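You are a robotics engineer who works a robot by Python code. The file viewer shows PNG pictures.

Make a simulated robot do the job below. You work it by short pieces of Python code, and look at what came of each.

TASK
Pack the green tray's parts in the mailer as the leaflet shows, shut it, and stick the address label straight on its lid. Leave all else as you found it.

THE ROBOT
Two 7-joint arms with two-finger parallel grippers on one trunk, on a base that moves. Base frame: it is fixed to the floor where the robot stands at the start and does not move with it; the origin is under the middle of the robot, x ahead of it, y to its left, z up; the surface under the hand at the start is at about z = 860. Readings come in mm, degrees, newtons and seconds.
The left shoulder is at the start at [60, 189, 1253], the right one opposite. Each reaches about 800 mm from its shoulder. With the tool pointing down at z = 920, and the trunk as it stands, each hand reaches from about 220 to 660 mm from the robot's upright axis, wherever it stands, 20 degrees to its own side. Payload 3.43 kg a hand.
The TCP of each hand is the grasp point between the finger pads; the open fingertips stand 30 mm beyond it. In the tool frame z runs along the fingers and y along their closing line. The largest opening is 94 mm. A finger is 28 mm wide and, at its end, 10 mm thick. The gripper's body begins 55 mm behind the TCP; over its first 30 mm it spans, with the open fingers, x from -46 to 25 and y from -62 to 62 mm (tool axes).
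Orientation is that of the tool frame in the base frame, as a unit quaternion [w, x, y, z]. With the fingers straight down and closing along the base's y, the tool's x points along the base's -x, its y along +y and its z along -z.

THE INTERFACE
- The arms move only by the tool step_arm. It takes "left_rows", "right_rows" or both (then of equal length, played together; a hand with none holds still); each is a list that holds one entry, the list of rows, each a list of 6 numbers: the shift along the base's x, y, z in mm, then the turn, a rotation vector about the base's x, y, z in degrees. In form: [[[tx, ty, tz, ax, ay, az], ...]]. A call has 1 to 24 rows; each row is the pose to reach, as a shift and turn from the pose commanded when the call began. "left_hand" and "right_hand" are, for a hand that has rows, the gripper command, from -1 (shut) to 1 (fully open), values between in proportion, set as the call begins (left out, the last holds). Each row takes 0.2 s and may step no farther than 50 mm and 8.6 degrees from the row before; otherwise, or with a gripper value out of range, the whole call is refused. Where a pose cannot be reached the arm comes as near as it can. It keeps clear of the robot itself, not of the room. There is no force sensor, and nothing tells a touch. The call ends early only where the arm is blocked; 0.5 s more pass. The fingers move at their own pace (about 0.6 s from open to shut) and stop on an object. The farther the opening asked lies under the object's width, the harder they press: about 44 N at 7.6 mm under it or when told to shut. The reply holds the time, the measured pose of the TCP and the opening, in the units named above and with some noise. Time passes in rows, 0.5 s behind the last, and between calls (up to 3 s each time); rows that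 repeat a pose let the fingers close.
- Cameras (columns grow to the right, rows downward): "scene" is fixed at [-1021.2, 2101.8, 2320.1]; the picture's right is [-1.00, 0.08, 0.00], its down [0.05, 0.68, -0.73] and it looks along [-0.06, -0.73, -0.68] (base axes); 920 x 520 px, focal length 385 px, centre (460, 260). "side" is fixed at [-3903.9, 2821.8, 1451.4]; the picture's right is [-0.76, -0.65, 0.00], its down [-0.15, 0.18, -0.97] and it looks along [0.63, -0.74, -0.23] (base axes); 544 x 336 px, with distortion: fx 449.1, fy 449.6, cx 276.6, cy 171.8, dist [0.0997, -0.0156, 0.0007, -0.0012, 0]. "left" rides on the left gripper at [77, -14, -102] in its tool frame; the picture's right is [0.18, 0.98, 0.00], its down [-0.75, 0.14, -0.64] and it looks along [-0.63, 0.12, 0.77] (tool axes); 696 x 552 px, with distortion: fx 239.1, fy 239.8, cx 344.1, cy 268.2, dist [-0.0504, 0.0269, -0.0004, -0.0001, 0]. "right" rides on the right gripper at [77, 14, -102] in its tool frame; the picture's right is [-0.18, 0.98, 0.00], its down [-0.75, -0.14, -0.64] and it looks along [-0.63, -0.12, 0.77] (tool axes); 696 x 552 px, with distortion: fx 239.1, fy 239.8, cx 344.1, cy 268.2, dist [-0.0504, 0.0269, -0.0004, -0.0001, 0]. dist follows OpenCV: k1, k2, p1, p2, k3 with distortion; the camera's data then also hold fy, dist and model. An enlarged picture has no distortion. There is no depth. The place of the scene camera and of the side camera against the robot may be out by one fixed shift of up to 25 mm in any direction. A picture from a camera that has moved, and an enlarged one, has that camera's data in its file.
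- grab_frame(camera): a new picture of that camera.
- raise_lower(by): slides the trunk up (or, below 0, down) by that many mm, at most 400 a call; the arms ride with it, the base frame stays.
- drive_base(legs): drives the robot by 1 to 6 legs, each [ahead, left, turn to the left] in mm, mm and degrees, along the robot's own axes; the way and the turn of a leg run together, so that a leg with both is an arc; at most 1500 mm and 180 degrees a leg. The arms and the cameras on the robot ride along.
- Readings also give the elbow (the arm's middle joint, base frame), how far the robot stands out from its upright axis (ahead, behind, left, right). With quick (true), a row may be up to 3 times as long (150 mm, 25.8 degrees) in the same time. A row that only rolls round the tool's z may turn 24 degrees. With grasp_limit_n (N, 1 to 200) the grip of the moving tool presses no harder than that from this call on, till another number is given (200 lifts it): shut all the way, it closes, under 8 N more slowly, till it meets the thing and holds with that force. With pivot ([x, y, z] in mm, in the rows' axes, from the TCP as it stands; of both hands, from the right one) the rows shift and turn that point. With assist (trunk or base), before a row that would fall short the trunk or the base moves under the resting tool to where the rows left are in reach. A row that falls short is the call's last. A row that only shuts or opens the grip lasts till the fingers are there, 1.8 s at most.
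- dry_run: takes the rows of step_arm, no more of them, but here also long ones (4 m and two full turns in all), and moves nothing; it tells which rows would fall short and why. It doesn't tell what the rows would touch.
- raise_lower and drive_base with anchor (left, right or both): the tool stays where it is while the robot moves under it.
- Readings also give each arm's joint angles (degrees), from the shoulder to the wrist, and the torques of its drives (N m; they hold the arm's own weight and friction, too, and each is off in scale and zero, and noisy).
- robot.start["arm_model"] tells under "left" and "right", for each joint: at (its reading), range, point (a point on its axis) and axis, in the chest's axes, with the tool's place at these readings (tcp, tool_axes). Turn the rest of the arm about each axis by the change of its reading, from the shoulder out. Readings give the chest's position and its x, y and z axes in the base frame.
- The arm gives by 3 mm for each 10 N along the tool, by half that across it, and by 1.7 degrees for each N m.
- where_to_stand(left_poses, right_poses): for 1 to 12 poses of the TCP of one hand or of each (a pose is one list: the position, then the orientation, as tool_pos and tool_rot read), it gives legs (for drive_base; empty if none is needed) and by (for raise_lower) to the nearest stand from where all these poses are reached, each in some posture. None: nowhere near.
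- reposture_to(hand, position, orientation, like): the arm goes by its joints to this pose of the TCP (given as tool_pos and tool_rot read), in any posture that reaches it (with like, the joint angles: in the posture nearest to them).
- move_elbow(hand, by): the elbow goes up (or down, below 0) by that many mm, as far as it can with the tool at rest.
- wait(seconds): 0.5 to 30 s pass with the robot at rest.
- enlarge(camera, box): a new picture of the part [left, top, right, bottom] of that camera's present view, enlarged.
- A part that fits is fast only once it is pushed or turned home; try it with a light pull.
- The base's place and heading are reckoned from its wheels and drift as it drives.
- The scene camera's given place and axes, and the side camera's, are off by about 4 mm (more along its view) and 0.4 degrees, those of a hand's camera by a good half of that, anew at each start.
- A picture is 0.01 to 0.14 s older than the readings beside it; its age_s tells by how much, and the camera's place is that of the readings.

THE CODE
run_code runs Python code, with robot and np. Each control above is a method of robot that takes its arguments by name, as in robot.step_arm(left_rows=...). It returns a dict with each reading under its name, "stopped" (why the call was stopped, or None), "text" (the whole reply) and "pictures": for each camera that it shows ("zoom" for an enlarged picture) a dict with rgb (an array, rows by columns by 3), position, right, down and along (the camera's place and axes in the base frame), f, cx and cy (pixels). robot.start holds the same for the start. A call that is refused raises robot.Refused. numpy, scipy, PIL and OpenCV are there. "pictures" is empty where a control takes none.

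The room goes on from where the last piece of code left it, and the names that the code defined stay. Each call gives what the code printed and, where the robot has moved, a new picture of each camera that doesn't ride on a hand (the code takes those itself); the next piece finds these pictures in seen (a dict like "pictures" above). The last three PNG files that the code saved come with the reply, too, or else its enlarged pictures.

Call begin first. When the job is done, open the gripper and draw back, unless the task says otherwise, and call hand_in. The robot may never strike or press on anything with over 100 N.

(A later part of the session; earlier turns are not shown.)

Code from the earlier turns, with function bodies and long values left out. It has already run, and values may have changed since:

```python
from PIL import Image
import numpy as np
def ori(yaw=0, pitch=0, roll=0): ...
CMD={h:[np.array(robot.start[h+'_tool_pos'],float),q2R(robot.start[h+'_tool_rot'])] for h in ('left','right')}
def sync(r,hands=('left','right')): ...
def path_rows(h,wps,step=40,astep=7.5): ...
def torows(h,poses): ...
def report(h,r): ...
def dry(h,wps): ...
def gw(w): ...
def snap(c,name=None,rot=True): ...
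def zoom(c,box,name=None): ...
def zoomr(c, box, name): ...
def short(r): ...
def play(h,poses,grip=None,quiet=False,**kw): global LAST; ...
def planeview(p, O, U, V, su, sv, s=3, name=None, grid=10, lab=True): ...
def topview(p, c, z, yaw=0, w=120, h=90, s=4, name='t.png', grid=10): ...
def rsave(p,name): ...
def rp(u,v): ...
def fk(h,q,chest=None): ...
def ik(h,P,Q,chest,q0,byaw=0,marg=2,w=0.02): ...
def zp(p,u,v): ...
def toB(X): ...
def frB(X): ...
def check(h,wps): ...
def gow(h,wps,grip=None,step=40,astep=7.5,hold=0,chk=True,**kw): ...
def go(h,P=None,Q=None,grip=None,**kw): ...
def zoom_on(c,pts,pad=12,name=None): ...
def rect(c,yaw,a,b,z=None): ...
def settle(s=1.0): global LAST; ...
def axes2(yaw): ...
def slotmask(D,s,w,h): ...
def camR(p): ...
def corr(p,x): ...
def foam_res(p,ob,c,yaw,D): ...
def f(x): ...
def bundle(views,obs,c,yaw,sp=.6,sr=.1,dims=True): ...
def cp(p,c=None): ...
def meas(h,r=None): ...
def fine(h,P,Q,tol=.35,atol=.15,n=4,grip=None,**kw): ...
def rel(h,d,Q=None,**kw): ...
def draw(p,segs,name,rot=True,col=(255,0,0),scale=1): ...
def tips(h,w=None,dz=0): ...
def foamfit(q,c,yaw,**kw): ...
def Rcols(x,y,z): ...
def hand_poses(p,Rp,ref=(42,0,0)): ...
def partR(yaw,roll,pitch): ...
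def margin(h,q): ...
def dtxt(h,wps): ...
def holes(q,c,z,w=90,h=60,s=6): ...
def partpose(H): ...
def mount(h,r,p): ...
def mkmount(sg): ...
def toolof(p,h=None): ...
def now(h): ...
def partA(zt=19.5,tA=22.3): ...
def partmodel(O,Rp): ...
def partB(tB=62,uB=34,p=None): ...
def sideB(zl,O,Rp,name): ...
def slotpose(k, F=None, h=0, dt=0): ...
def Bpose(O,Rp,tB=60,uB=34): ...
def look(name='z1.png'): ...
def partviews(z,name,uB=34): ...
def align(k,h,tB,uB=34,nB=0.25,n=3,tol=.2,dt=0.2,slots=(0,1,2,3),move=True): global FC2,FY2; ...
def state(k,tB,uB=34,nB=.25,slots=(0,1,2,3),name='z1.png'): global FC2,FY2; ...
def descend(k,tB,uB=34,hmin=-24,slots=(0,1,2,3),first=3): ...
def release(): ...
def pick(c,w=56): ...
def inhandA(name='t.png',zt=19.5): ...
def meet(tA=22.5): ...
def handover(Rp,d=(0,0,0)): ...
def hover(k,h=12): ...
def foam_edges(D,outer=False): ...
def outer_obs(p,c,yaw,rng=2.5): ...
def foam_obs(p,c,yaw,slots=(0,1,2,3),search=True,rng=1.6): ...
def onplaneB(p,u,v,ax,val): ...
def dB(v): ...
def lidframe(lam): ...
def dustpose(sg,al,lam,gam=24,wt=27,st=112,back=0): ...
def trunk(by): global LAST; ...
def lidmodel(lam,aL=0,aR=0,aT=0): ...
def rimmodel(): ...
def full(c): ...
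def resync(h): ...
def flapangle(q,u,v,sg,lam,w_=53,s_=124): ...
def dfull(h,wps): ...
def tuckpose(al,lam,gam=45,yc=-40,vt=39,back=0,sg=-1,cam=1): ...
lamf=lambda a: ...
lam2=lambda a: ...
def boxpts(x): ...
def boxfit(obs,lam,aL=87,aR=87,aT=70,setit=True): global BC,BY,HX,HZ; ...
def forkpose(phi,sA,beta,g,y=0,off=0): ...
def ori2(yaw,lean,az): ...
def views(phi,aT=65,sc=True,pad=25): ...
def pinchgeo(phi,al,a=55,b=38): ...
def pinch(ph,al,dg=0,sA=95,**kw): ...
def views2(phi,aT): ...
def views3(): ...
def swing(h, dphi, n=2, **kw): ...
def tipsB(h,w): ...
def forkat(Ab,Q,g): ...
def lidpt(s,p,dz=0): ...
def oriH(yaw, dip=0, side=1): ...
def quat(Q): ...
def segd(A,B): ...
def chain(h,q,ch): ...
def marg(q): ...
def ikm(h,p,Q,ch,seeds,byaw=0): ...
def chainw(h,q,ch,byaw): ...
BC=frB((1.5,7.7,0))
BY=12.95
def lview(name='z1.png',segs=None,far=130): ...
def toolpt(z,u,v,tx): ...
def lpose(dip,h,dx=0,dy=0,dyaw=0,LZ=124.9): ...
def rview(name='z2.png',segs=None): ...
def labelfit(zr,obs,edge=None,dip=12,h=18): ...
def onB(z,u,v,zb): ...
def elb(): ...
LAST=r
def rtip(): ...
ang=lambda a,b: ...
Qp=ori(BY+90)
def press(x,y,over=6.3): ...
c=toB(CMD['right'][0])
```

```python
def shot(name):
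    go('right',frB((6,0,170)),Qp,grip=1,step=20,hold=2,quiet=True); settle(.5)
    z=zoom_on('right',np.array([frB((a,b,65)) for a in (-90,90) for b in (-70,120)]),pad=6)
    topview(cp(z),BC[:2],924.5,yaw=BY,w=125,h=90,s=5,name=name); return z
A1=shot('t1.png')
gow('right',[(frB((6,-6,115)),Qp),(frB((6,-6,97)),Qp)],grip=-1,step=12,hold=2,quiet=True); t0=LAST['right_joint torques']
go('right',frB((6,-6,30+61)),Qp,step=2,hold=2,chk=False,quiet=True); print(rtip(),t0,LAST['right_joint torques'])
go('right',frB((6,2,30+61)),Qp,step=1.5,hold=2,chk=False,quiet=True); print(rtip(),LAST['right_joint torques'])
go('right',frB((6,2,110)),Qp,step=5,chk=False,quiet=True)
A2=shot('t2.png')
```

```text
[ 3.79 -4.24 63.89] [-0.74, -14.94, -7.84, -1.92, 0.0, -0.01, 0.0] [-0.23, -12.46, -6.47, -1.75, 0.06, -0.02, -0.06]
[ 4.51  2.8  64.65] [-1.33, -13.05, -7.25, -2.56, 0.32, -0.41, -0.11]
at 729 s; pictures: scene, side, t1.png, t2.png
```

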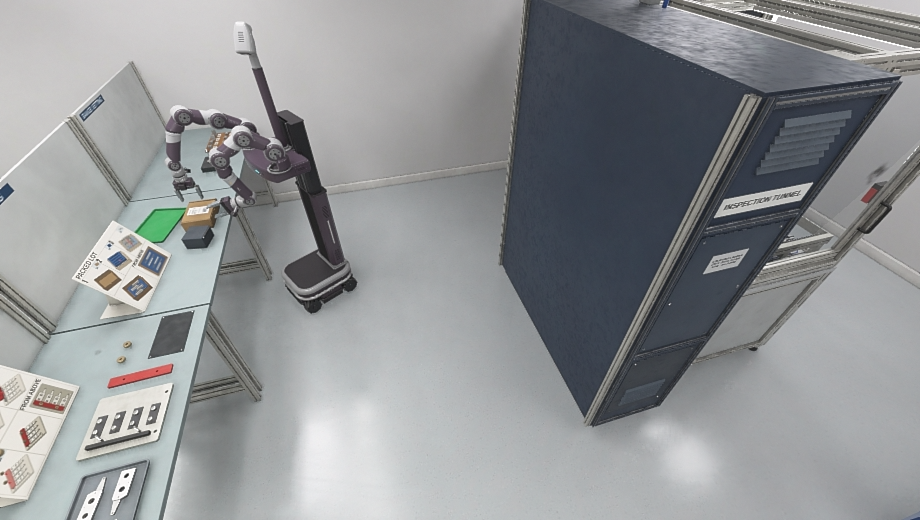

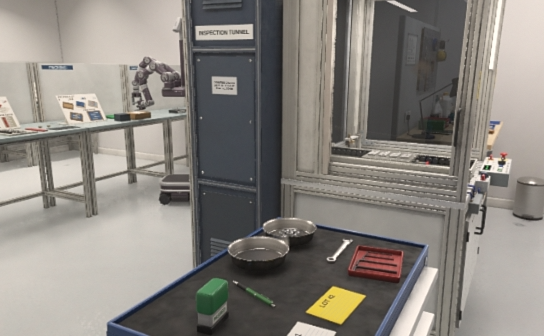

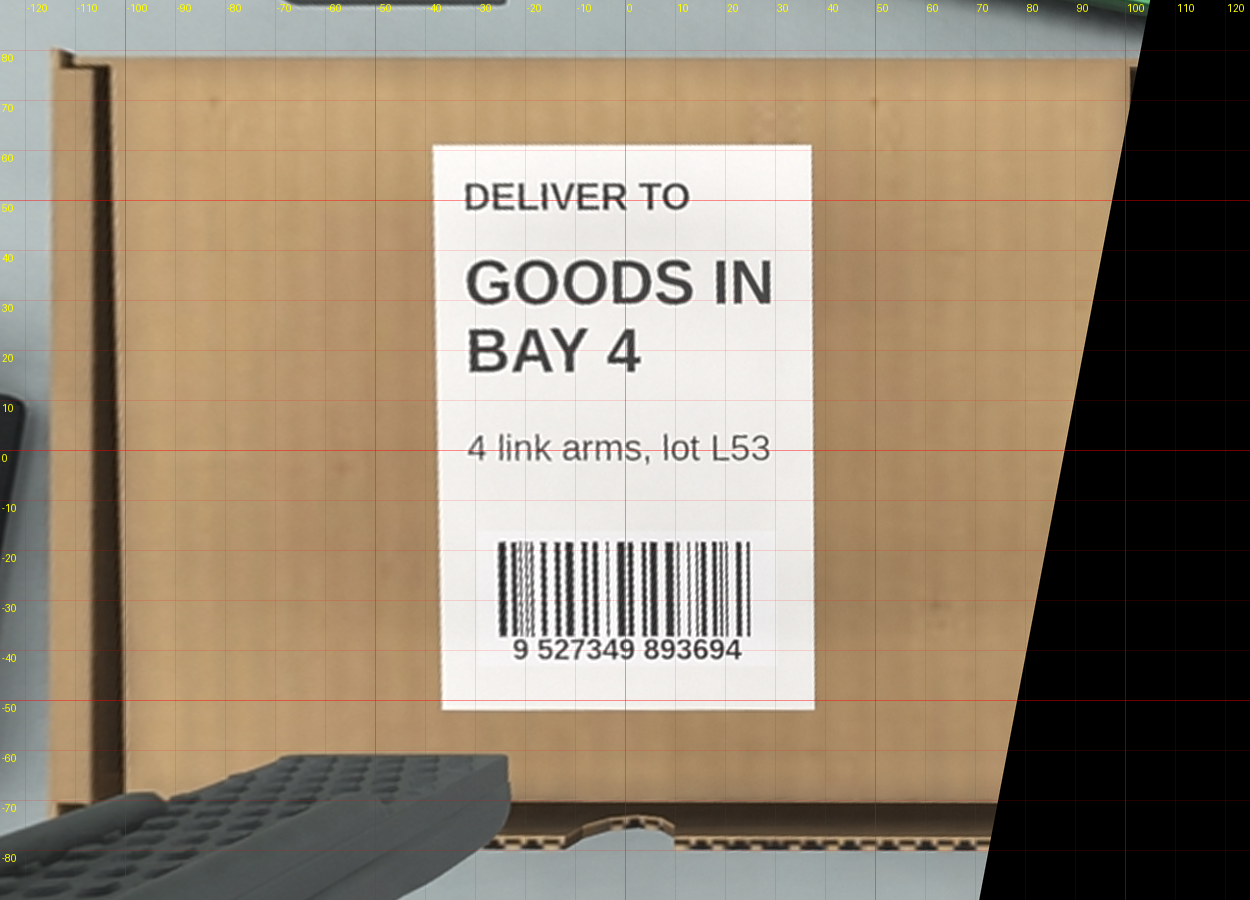

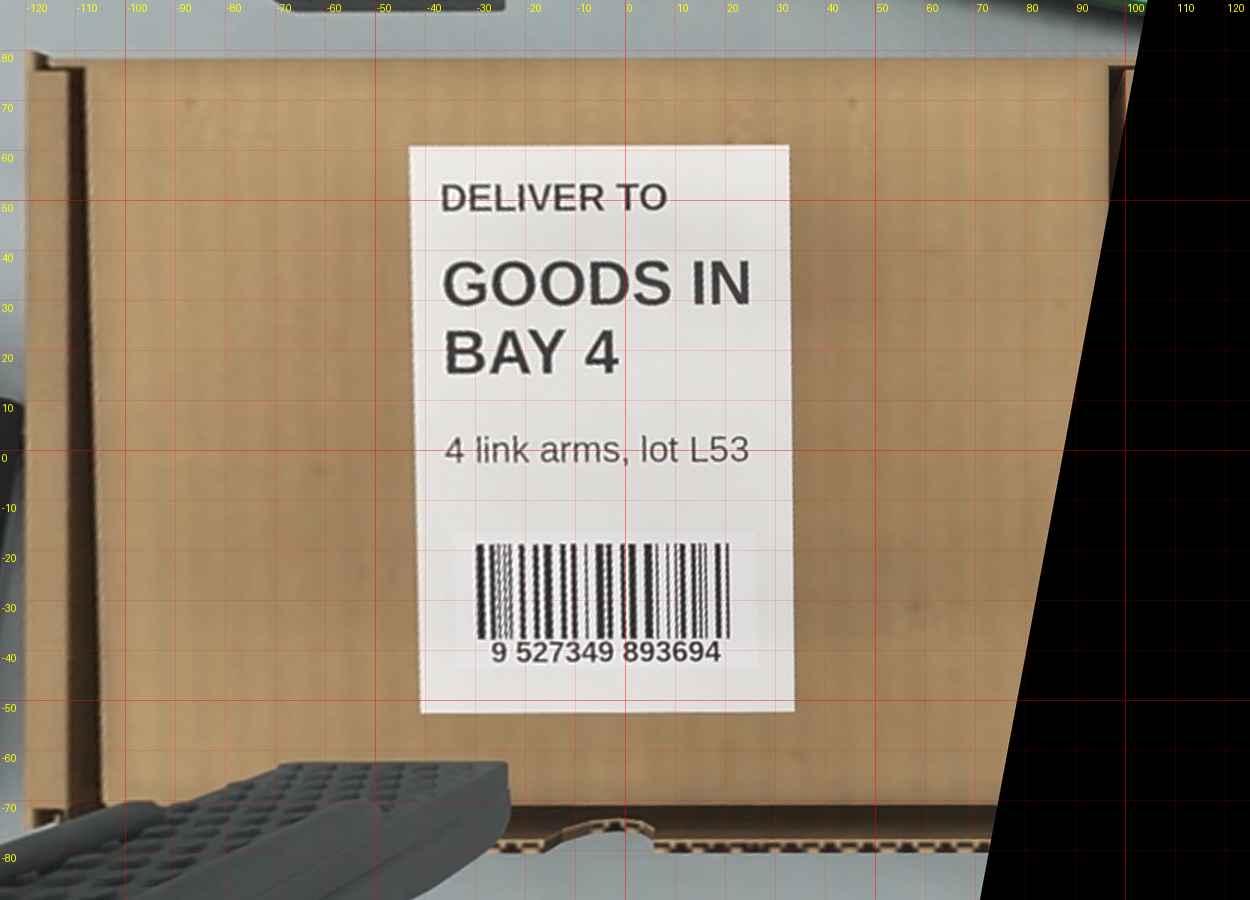

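```python
gow('right',[(frB((0,-40,200)),Qp),(np.array([380,-170,1060.]),Qp)],grip=1,step=25,hold=1)
gow('left',[(np.array([190,240,1045.]),oriH(15,20,1))],grip=1,step=20,astep=3,hold=1)
settle(5)
p=snap('scene'); s=robot.start['pictures']['scene']
bx=(60,120,280,340)
A=Image.fromarray(s['rgb']).crop(bx).resize((880,880),Image.BICUBIC); B=Image.fromarray(p['rgb']).crop(bx).resize((880,880),Image.BICUBIC)
I=Image.new('RGB',(1760,880)); I.paste(A,(0,0)); I.paste(B,(880,0)); I.save('z1.png')
zoom('scene',[130,185,235,255],'z2.png'); zoom('side',[105,95,155,128],'z3.png')
print(LAST['left_gripper_width'],LAST['right_gripper_width'])
```

```text
right pos [ 378.1 -167.1 1060.8] err [-1.9  2.9  0.8] aerr [ 0.02 -0.16 -0.04] w 94.0 t 732.2 
left pos [ 189.   239.7 1043.8] err [-1.  -0.3 -1.2] aerr [-0.19  0.15  0.26] w 93.8 t 733.5 
93.8 94.0
at 739 s; pictures: scene, side, z1.png, z2.png, z3.png
```

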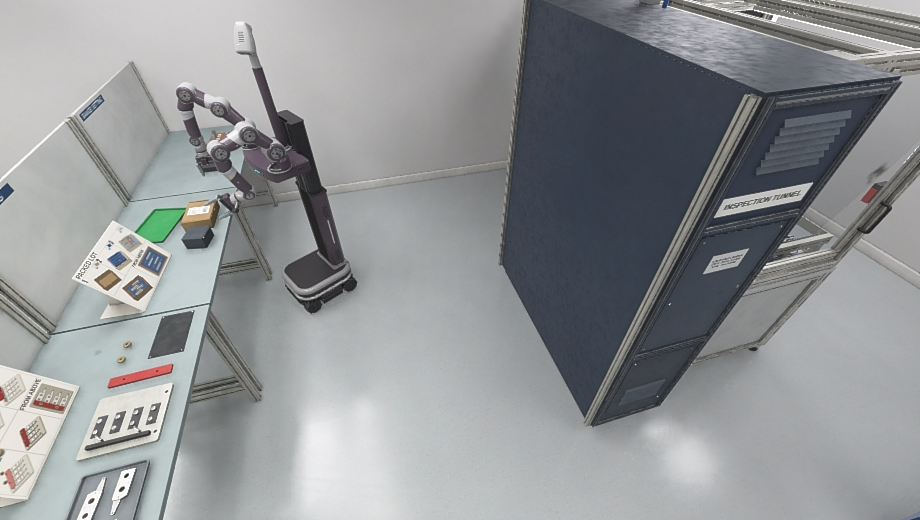

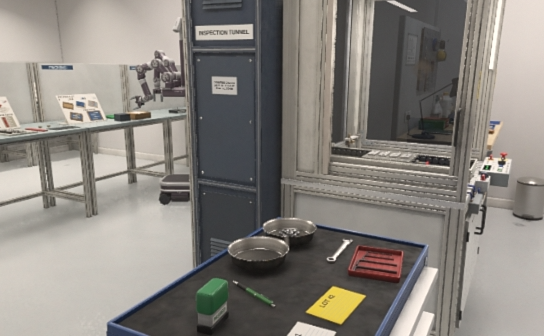

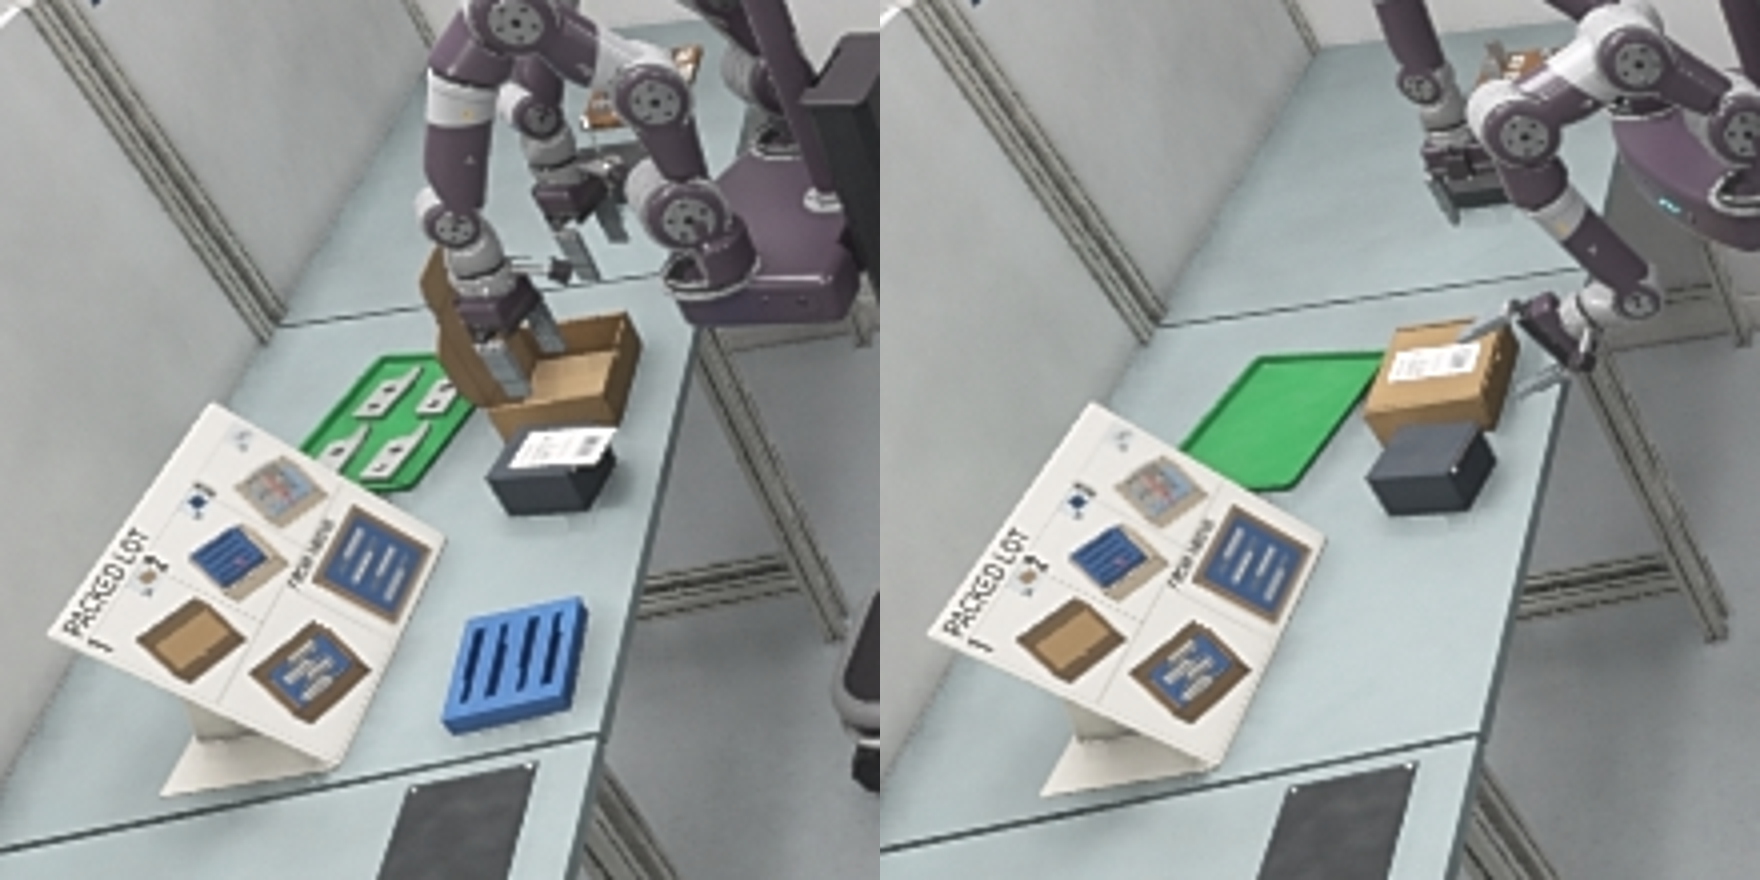

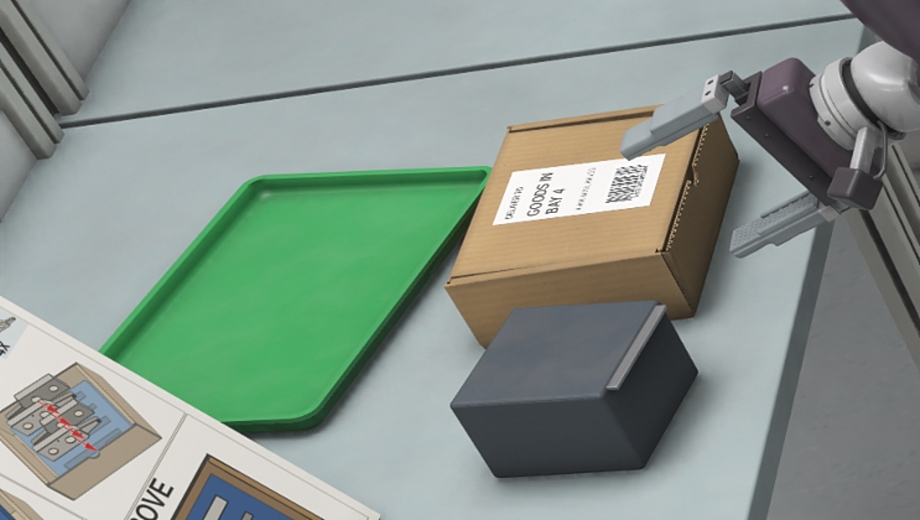

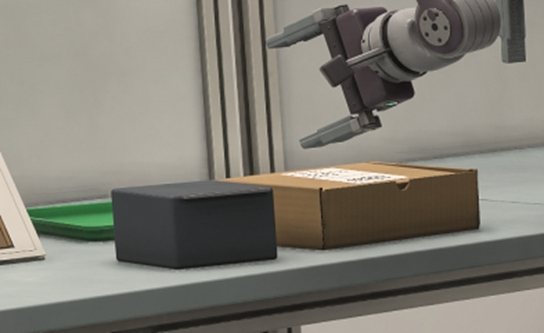

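Request:
hand_in()

```text
Handed in.
```

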